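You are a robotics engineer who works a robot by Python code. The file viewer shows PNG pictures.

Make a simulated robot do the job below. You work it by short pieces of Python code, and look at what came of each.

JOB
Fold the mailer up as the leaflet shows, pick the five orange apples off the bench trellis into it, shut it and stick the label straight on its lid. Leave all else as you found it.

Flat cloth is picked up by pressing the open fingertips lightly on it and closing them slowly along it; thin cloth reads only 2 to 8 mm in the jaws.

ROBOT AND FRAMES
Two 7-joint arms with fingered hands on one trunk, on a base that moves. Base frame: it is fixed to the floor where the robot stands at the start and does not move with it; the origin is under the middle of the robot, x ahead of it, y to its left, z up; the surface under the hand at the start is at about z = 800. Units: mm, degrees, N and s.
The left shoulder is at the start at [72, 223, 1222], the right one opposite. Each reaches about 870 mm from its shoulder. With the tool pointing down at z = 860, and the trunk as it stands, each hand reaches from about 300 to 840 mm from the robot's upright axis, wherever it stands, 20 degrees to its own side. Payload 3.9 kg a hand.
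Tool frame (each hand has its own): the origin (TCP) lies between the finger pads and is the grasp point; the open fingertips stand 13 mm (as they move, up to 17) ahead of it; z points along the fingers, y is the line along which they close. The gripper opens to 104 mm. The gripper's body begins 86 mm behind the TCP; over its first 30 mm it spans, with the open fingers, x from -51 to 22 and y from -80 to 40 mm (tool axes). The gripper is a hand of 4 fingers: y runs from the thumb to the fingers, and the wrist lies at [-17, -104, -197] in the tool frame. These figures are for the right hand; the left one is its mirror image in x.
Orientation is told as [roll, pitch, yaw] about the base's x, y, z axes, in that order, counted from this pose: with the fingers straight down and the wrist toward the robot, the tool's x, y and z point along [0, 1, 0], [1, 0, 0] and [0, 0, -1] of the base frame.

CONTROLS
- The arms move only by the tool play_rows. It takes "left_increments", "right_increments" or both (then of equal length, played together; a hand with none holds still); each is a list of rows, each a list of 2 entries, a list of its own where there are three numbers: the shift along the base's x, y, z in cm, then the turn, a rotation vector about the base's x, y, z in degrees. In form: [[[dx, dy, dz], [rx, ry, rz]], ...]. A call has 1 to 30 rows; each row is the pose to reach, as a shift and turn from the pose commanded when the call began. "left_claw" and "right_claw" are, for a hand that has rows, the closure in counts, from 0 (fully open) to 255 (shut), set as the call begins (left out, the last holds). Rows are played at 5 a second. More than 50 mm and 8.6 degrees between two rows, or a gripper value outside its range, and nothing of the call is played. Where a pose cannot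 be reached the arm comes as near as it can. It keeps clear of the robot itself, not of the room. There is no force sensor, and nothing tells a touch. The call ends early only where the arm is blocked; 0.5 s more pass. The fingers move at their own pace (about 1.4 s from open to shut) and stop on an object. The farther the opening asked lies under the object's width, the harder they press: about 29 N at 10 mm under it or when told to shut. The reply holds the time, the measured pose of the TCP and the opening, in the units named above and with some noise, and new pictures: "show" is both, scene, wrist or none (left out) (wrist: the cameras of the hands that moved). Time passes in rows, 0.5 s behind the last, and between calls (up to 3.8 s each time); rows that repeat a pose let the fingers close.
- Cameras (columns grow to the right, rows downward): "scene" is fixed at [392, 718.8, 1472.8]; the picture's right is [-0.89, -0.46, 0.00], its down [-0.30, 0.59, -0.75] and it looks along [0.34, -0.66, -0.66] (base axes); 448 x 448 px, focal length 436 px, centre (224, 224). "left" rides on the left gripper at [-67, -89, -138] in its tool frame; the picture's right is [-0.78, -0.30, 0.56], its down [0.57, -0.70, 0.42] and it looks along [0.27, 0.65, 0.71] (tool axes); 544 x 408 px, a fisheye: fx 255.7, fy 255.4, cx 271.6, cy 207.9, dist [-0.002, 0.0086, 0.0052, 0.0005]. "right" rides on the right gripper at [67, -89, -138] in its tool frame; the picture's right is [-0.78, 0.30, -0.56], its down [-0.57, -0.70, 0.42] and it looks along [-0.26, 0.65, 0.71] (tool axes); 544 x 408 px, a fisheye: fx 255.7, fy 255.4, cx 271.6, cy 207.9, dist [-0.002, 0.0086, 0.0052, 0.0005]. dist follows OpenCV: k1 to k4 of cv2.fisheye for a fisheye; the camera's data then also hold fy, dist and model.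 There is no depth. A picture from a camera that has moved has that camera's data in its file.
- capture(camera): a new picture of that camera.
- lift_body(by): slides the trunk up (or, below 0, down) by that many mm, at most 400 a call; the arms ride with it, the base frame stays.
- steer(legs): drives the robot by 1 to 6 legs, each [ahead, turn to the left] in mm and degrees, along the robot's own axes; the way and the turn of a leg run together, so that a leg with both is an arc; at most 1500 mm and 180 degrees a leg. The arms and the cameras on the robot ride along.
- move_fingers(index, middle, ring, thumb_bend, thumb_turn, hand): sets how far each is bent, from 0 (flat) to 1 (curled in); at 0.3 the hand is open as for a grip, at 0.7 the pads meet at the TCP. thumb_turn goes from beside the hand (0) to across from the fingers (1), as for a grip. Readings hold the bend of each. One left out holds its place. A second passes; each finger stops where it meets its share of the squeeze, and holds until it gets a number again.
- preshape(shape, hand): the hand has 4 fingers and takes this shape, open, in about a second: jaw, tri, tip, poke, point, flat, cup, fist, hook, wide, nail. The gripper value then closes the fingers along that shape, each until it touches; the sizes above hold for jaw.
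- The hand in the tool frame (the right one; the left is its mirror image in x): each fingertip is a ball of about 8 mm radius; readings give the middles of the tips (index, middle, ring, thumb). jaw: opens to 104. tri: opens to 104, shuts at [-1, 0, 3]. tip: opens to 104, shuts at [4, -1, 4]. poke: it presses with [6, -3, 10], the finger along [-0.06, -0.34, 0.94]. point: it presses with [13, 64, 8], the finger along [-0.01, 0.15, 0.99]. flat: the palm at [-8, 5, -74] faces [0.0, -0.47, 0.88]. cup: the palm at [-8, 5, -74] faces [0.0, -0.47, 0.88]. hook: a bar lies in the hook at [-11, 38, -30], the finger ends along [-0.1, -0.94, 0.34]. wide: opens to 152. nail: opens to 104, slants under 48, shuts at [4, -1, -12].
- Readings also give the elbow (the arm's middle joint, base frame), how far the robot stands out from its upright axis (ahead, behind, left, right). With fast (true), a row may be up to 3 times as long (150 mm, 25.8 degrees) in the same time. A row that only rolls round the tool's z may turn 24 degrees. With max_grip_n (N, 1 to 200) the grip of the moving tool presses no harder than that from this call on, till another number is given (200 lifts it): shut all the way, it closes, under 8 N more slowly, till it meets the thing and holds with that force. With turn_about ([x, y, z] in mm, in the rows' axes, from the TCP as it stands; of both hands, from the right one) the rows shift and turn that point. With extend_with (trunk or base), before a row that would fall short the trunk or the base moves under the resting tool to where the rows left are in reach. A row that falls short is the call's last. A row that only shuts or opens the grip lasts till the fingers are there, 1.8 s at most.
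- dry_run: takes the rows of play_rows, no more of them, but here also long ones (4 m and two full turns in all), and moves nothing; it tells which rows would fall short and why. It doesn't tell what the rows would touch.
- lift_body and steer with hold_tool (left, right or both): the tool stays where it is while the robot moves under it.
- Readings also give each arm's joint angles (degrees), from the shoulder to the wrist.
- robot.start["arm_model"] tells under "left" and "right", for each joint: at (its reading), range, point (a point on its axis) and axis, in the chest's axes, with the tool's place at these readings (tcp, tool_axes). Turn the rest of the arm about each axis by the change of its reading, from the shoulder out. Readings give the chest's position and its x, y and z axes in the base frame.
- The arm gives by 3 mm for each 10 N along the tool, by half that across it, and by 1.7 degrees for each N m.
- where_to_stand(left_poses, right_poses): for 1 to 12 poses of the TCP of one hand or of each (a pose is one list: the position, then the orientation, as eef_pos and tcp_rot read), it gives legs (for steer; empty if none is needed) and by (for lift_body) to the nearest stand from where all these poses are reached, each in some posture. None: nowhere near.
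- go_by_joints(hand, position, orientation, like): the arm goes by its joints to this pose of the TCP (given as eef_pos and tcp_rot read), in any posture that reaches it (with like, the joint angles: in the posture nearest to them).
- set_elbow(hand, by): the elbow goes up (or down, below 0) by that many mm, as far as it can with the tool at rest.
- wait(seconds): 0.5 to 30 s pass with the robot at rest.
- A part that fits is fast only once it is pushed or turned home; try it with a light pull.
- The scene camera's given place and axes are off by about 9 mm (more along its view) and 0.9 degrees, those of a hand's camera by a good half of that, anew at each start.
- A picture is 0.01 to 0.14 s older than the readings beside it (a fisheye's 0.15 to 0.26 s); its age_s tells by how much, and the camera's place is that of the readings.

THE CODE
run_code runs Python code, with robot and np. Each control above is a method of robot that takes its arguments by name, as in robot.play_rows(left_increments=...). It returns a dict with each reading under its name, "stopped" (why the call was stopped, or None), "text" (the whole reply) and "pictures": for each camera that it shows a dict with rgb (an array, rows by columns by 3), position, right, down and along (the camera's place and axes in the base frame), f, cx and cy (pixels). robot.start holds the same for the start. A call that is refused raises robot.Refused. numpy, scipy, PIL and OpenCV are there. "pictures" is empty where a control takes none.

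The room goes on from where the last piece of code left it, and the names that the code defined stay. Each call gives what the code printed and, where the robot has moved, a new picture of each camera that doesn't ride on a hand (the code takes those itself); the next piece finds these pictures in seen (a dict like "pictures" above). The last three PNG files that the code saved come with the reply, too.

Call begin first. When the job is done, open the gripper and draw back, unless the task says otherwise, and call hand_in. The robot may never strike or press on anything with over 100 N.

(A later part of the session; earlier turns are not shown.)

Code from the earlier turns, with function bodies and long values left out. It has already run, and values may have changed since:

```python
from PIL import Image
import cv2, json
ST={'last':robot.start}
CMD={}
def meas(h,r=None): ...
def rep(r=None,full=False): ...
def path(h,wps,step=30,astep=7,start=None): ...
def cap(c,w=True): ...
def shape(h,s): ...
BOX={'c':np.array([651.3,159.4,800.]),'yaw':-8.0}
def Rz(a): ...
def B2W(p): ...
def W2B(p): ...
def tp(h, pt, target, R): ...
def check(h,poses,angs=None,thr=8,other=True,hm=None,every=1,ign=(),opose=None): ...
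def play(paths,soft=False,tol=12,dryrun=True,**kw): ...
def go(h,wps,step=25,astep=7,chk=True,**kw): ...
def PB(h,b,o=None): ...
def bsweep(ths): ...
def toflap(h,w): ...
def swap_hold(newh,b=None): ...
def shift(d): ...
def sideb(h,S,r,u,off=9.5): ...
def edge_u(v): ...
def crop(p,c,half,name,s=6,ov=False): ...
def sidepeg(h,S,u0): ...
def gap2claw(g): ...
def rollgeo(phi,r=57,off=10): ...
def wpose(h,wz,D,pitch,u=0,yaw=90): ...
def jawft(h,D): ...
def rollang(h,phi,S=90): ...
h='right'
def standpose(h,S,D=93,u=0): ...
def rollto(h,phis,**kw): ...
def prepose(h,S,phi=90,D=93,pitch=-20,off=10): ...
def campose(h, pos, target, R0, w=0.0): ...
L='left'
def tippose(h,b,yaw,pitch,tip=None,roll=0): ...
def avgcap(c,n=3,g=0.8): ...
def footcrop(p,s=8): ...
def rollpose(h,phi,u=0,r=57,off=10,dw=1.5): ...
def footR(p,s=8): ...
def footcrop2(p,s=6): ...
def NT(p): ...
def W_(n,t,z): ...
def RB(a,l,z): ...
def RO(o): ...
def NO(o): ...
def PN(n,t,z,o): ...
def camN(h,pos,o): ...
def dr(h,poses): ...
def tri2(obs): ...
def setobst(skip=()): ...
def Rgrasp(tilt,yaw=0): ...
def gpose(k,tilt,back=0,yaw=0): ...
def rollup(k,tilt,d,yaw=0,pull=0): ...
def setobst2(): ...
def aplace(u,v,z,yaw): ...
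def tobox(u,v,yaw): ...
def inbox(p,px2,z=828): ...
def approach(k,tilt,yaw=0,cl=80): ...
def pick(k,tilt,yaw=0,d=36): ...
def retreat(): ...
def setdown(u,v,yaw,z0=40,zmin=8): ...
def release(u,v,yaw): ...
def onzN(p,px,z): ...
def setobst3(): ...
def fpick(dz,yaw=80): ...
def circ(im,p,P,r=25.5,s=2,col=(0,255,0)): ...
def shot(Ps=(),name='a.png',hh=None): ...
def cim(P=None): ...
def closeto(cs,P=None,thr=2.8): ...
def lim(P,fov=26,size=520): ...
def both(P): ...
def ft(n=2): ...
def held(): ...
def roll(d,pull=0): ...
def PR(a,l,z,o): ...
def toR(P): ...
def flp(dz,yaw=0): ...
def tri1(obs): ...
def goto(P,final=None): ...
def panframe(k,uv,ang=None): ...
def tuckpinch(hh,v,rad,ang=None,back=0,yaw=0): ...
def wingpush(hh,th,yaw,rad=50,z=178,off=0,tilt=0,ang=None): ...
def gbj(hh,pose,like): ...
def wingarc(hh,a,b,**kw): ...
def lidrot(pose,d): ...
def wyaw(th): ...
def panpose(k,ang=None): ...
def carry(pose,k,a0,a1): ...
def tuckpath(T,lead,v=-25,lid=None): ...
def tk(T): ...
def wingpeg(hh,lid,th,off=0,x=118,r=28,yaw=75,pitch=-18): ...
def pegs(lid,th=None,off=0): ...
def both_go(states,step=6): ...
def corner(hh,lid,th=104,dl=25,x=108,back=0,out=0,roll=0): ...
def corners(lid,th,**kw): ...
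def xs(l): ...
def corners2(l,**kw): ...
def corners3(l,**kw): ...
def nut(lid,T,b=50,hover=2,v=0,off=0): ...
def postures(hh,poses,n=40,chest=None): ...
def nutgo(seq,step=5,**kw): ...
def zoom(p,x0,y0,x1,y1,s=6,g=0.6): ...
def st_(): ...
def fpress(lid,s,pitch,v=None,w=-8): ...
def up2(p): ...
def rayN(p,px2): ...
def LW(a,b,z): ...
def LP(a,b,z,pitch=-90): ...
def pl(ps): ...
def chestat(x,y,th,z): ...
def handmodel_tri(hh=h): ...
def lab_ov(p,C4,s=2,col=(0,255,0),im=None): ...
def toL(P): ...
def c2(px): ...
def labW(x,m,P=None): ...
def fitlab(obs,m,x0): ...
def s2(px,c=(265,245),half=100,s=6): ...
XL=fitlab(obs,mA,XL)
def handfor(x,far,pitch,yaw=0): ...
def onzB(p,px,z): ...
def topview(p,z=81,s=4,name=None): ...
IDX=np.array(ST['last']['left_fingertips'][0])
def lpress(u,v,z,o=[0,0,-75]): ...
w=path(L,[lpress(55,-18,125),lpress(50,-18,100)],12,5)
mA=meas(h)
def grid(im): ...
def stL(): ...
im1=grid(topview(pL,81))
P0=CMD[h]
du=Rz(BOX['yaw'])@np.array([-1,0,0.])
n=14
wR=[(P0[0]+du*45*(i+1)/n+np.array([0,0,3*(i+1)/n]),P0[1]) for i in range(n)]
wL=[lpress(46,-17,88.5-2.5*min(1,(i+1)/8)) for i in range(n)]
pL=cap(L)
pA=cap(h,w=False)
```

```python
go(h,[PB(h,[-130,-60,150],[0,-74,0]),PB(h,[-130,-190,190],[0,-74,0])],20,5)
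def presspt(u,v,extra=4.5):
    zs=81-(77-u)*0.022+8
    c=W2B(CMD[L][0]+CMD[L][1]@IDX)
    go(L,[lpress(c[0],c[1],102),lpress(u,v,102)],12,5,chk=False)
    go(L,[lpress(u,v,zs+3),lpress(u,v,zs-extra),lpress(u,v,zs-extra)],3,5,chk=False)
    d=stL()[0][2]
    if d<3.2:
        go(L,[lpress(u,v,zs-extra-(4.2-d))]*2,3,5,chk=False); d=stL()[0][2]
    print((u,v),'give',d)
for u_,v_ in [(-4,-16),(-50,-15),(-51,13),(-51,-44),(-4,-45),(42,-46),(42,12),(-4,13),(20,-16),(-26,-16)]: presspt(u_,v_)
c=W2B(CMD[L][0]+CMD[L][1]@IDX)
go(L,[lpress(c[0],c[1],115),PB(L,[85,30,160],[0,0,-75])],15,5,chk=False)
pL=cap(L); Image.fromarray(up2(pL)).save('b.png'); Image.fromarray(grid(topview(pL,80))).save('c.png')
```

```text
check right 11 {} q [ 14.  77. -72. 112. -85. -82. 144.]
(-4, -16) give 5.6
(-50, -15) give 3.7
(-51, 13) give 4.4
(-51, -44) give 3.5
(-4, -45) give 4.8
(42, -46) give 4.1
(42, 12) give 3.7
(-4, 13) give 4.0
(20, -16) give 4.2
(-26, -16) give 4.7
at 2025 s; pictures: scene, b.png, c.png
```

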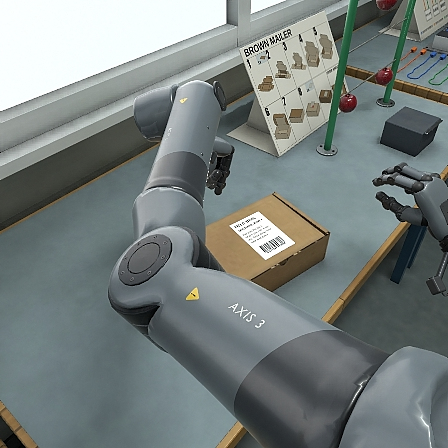

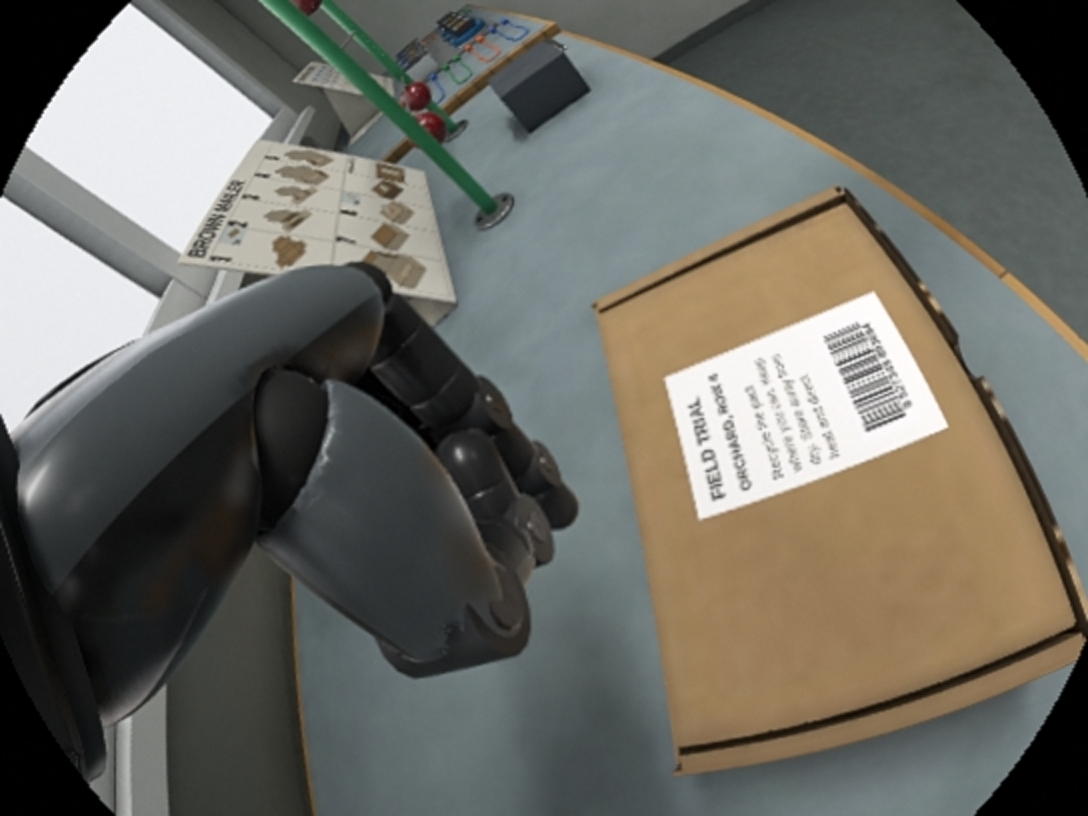

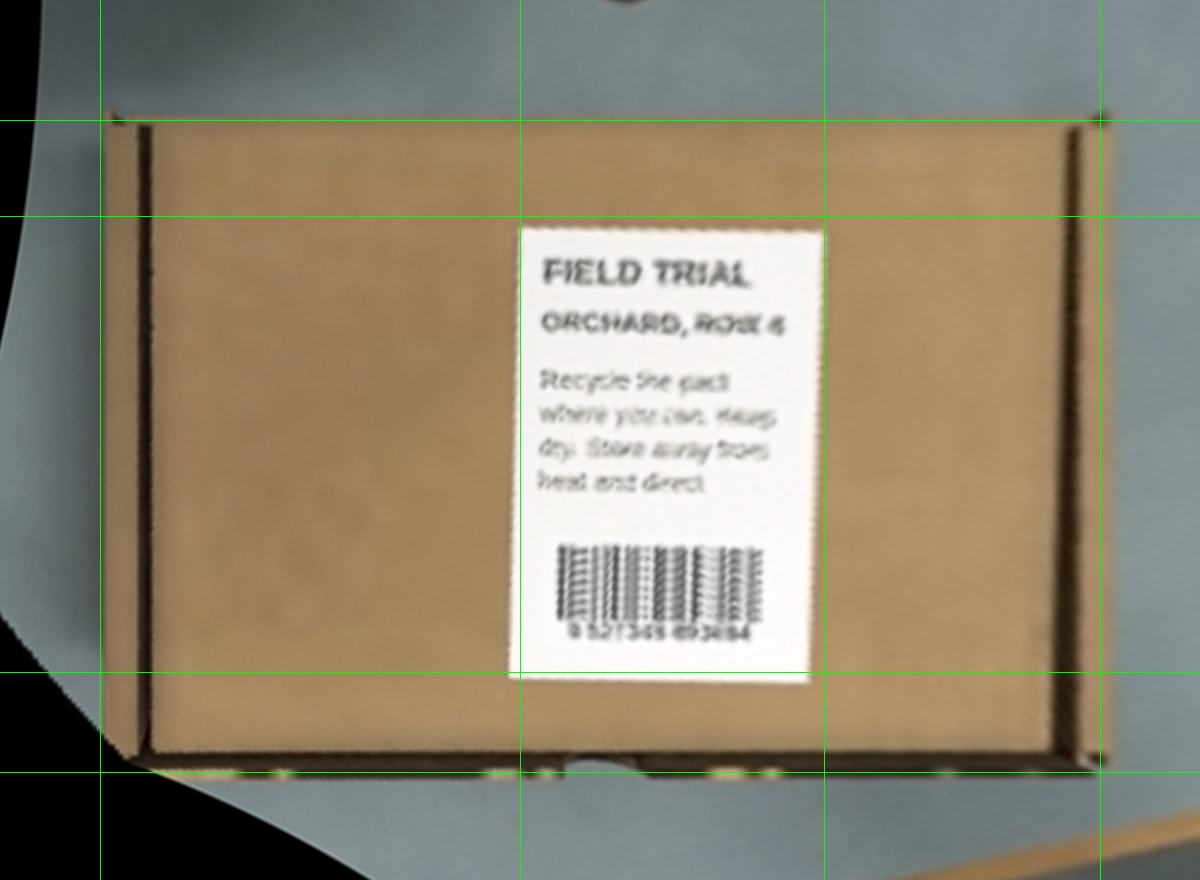

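```python
before=topview(avgcap(L,n=2,g=1),80); Pv=CMD[L]
zs=81-(77+4)*0.022+8
go(L,[lpress(-4,-16,115),lpress(-4,-16,zs+4)],15,5,chk=False)
go(L,[lpress(-4,-16,zs-2.5)]*2,3,5,chk=False); print(stL())
for du_ in (3,6):
    go(L,[lpress(-4+du_,-16,zs-2.5)],1.5,5,chk=False); print(du_,stL())
go(L,[lpress(2,-16,zs+6),lpress(2,-16,115),Pv],10,5,chk=False)
after=topview(avgcap(L,n=2,g=1),80)
def labedges(im):
    g=im[...,2].astype(np.float32); m=(g[170:740,440:900]>170).astype(np.uint8); m=cv2.morphologyEx(m,cv2.MORPH_CLOSE,np.ones((25,25),np.uint8))
    c=max(cv2.findContours(m,cv2.RETR_EXTERNAL,cv2.CHAIN_APPROX_NONE)[0],key=cv2.contourArea); r=cv2.minAreaRect(c)
    b=(im[...,0].astype(float)-im[...,2]); out=[]
    for x in (250,600,950):
        s=b[90:160,x-25:x+25].mean(1); t=(s[:8].mean()+s[-8:].mean())/2; i=np.argmax(s>t); out.append(round(90+i-(s[i]-t)/(s[i]-s[i-1]),1))
    return np.round([r[0][0]+440,r[0][1]+170],1),np.round(np.array(r[1])/4,1),round(r[2],2),'back edge',out,'centre to back edge mm',round((r[0][1]+170-out[1])/4,1)
print(labedges(before)); print(labedges(after))
Image.fromarray(grid(after.copy())).save('c.png')
```

```text
(array([ 0.6, -0.4,  3. ]), [-7.5, -0.7, 2.8])
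3 (array([-0.3, -1. ,  2.4]), [-7.5, -0.7, 2.8])
6 (array([-1.7,  0.8,  3.1]), [-7.5, -0.7, 2.8])
(array([666.2, 453.8]), array([ 77.1, 114.7]), 1.56, 'back edge', [np.float64(116.7), np.float64(117.3), np.float64(117.9)], 'centre to back edge mm', np.float64(84.1))
(array([666.2, 454. ]), array([ 76.7, 114.1]), 1.46, 'back edge', [np.float64(117.2), np.float64(117.6), np.float64(117.9)], 'centre to back edge mm', np.float64(84.1))
at 2034 s; pictures: scene, c.png
```

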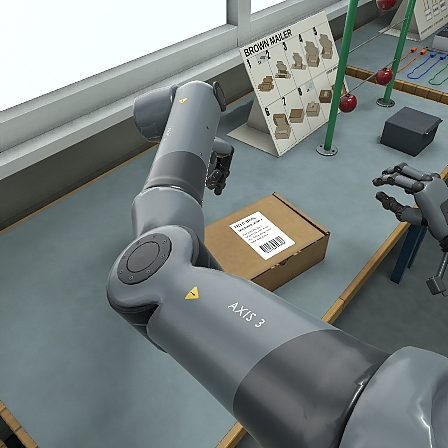

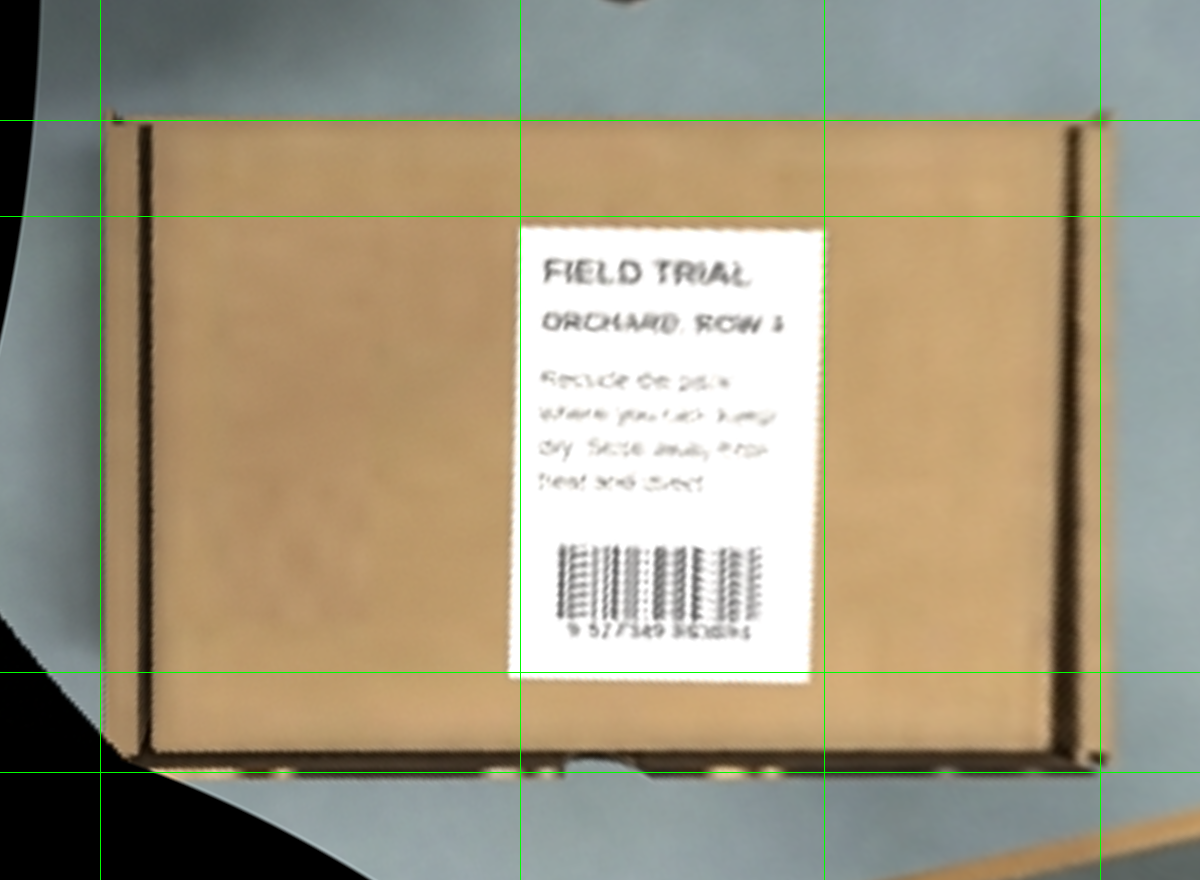

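```python
go(L,[PB(L,[60,120,230],[0,0,-75]),PB(L,[-60,280,290],[0,-10,-60])],25,7)
go(h,[PB(h,[-150,-240,200],[0,-74,0])],20,5)
shape(L,'jaw'); shape(h,'jaw')
play({h:[CMD[h]]*2,L:[CMD[L]]*2},left_claw=0,right_claw=0)
ST['last']=robot.wait(seconds=6); rep(full=True)
pL=cap(L); pS=cap('scene',w=False); pA=cap(h,w=False)
Image.fromarray(up2(pL)).save('a.png'); crop(pS,(255,250),95,'b.png',s=6); Image.fromarray(up2(pA)).save('c.png')
```

```text
check left 14 {} q [ 26.  80. -16. 119. 104. -57. -22.]
check right 3 {} q [ 11.  87. -73. 114. -86. -85. 152.]
left [ 693.4  410.4 1088.9] [ -0.1 -10.2 -86.5] gap 95.4 err [ 0.7 -0.3 -1.1] [-0.2  0.1  0.1]
   j [27.0, 80.4, -17.4, 118.8, 104.8, -56.5, -22.7] elb [490.6, 828.7, 1217.3] bend [0.31, 0.3, 0.3, 0.36, 0.98] tips [[-12.7, 58.5, 3.7], [10.2, 60.0, 4.1], [34.8, 59.9, 0.5], [-0.9, -59.3, 0.3]]
right [ 379.4  -15.6 1001.3] [  0.7 -73.8 -27.6] gap 97.5 err [ 0.2 -1.8  1.3] [ 0.3  0.1 -0.3]
   j [10.6, 86.7, -72.1, 114.0, -85.4, -84.5, 151.9] elb [-28.8, -36.6, 1207.6] bend [0.3, 0.3, 0.3, 0.35, 0.98] tips [[11.7, 58.5, 3.0], [-10.6, 59.7, 3.9], [-34.8, 59.5, 0.4], [0.4, -59.7, 0.9]]
t 2047.2 base [113.2, 459.8, -27.7] chest [111.2, 462.0, 1247.3] stopped None
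at 2048 s; pictures: scene, a.png, b.png, c.png
```

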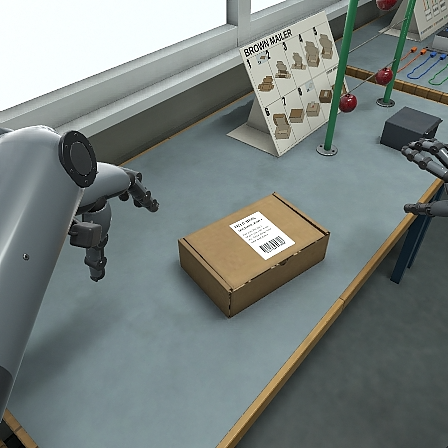

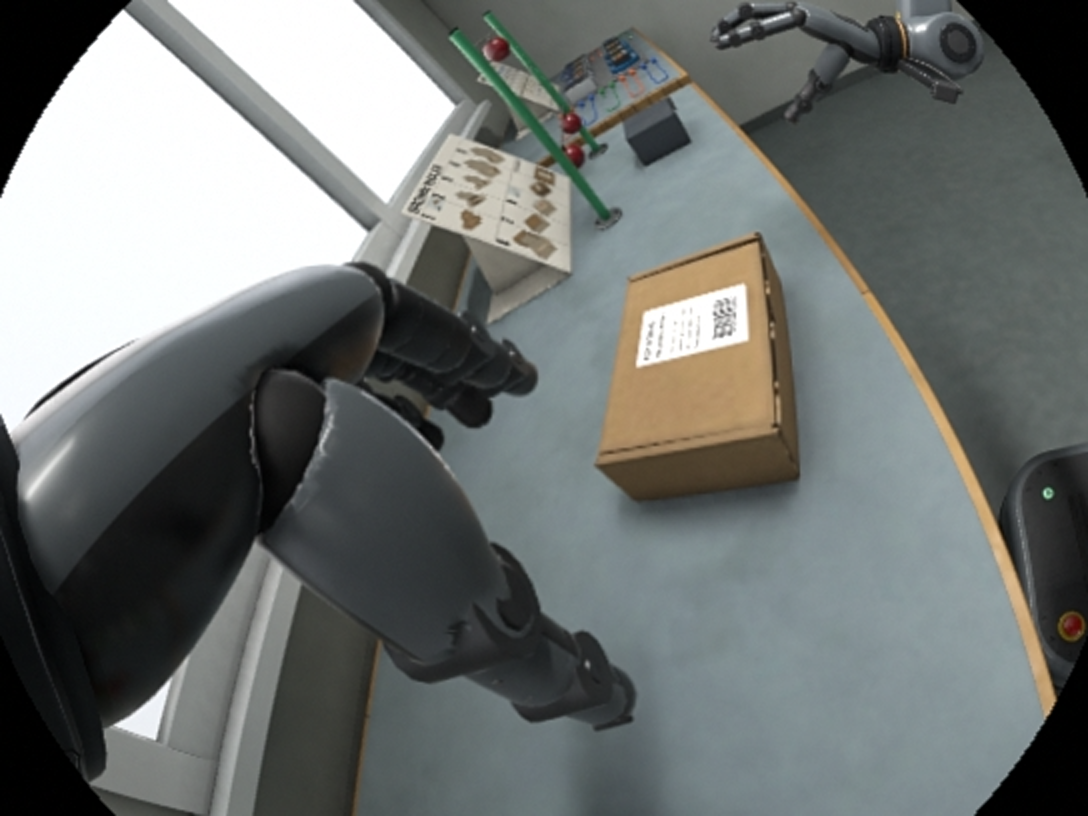

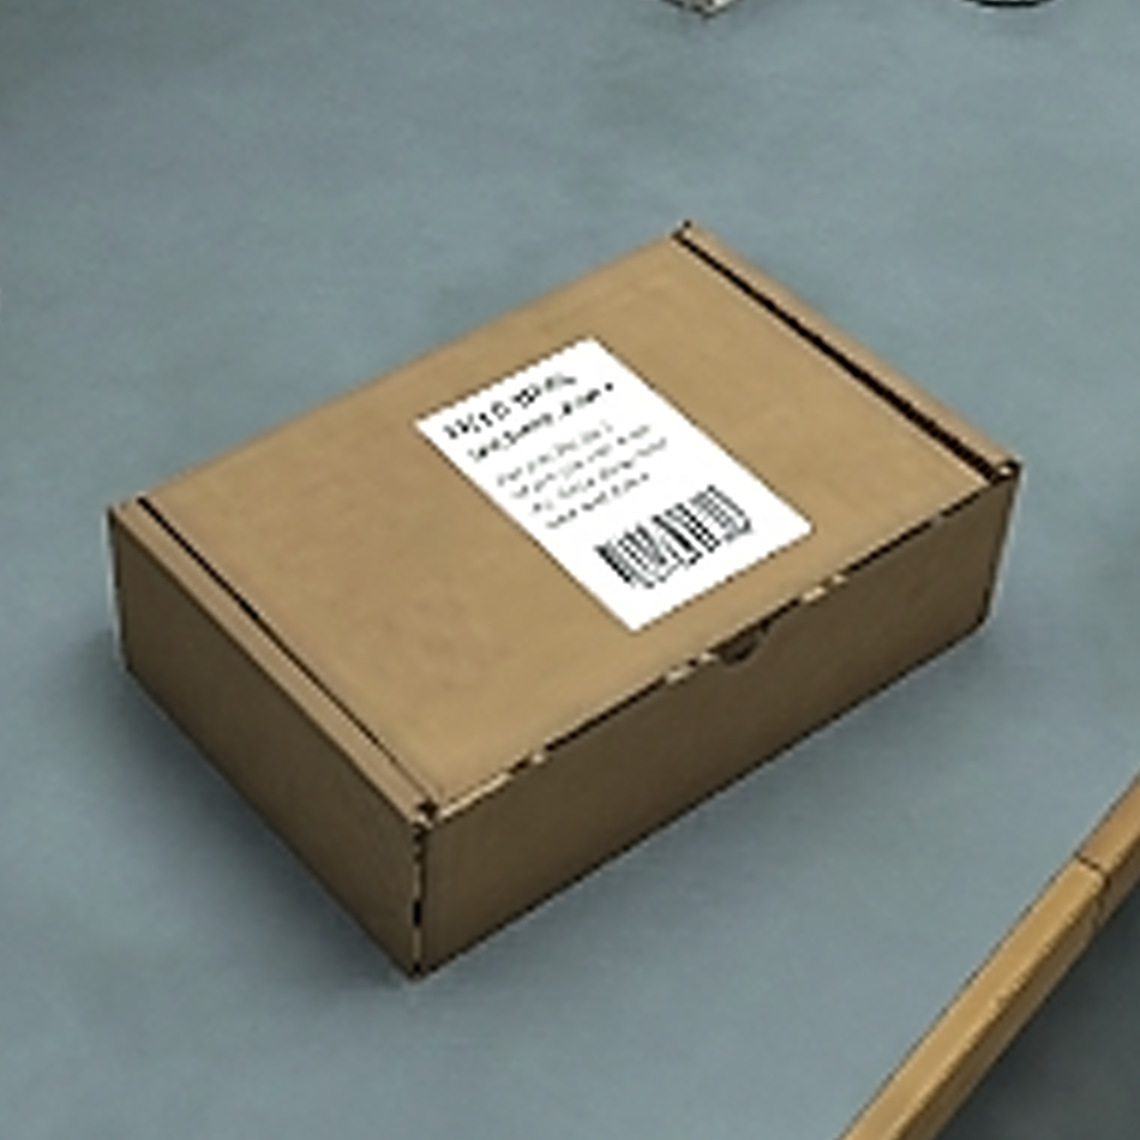

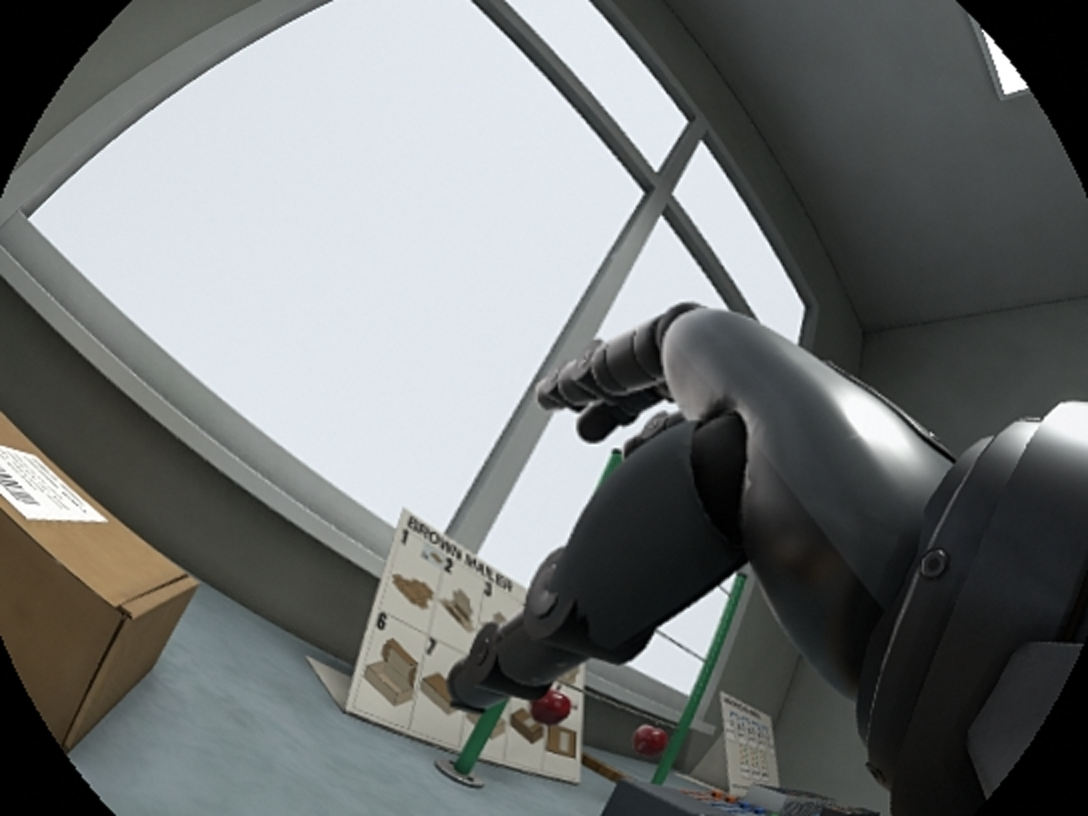

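Request:
hand_in()

```text
Handed in.
```

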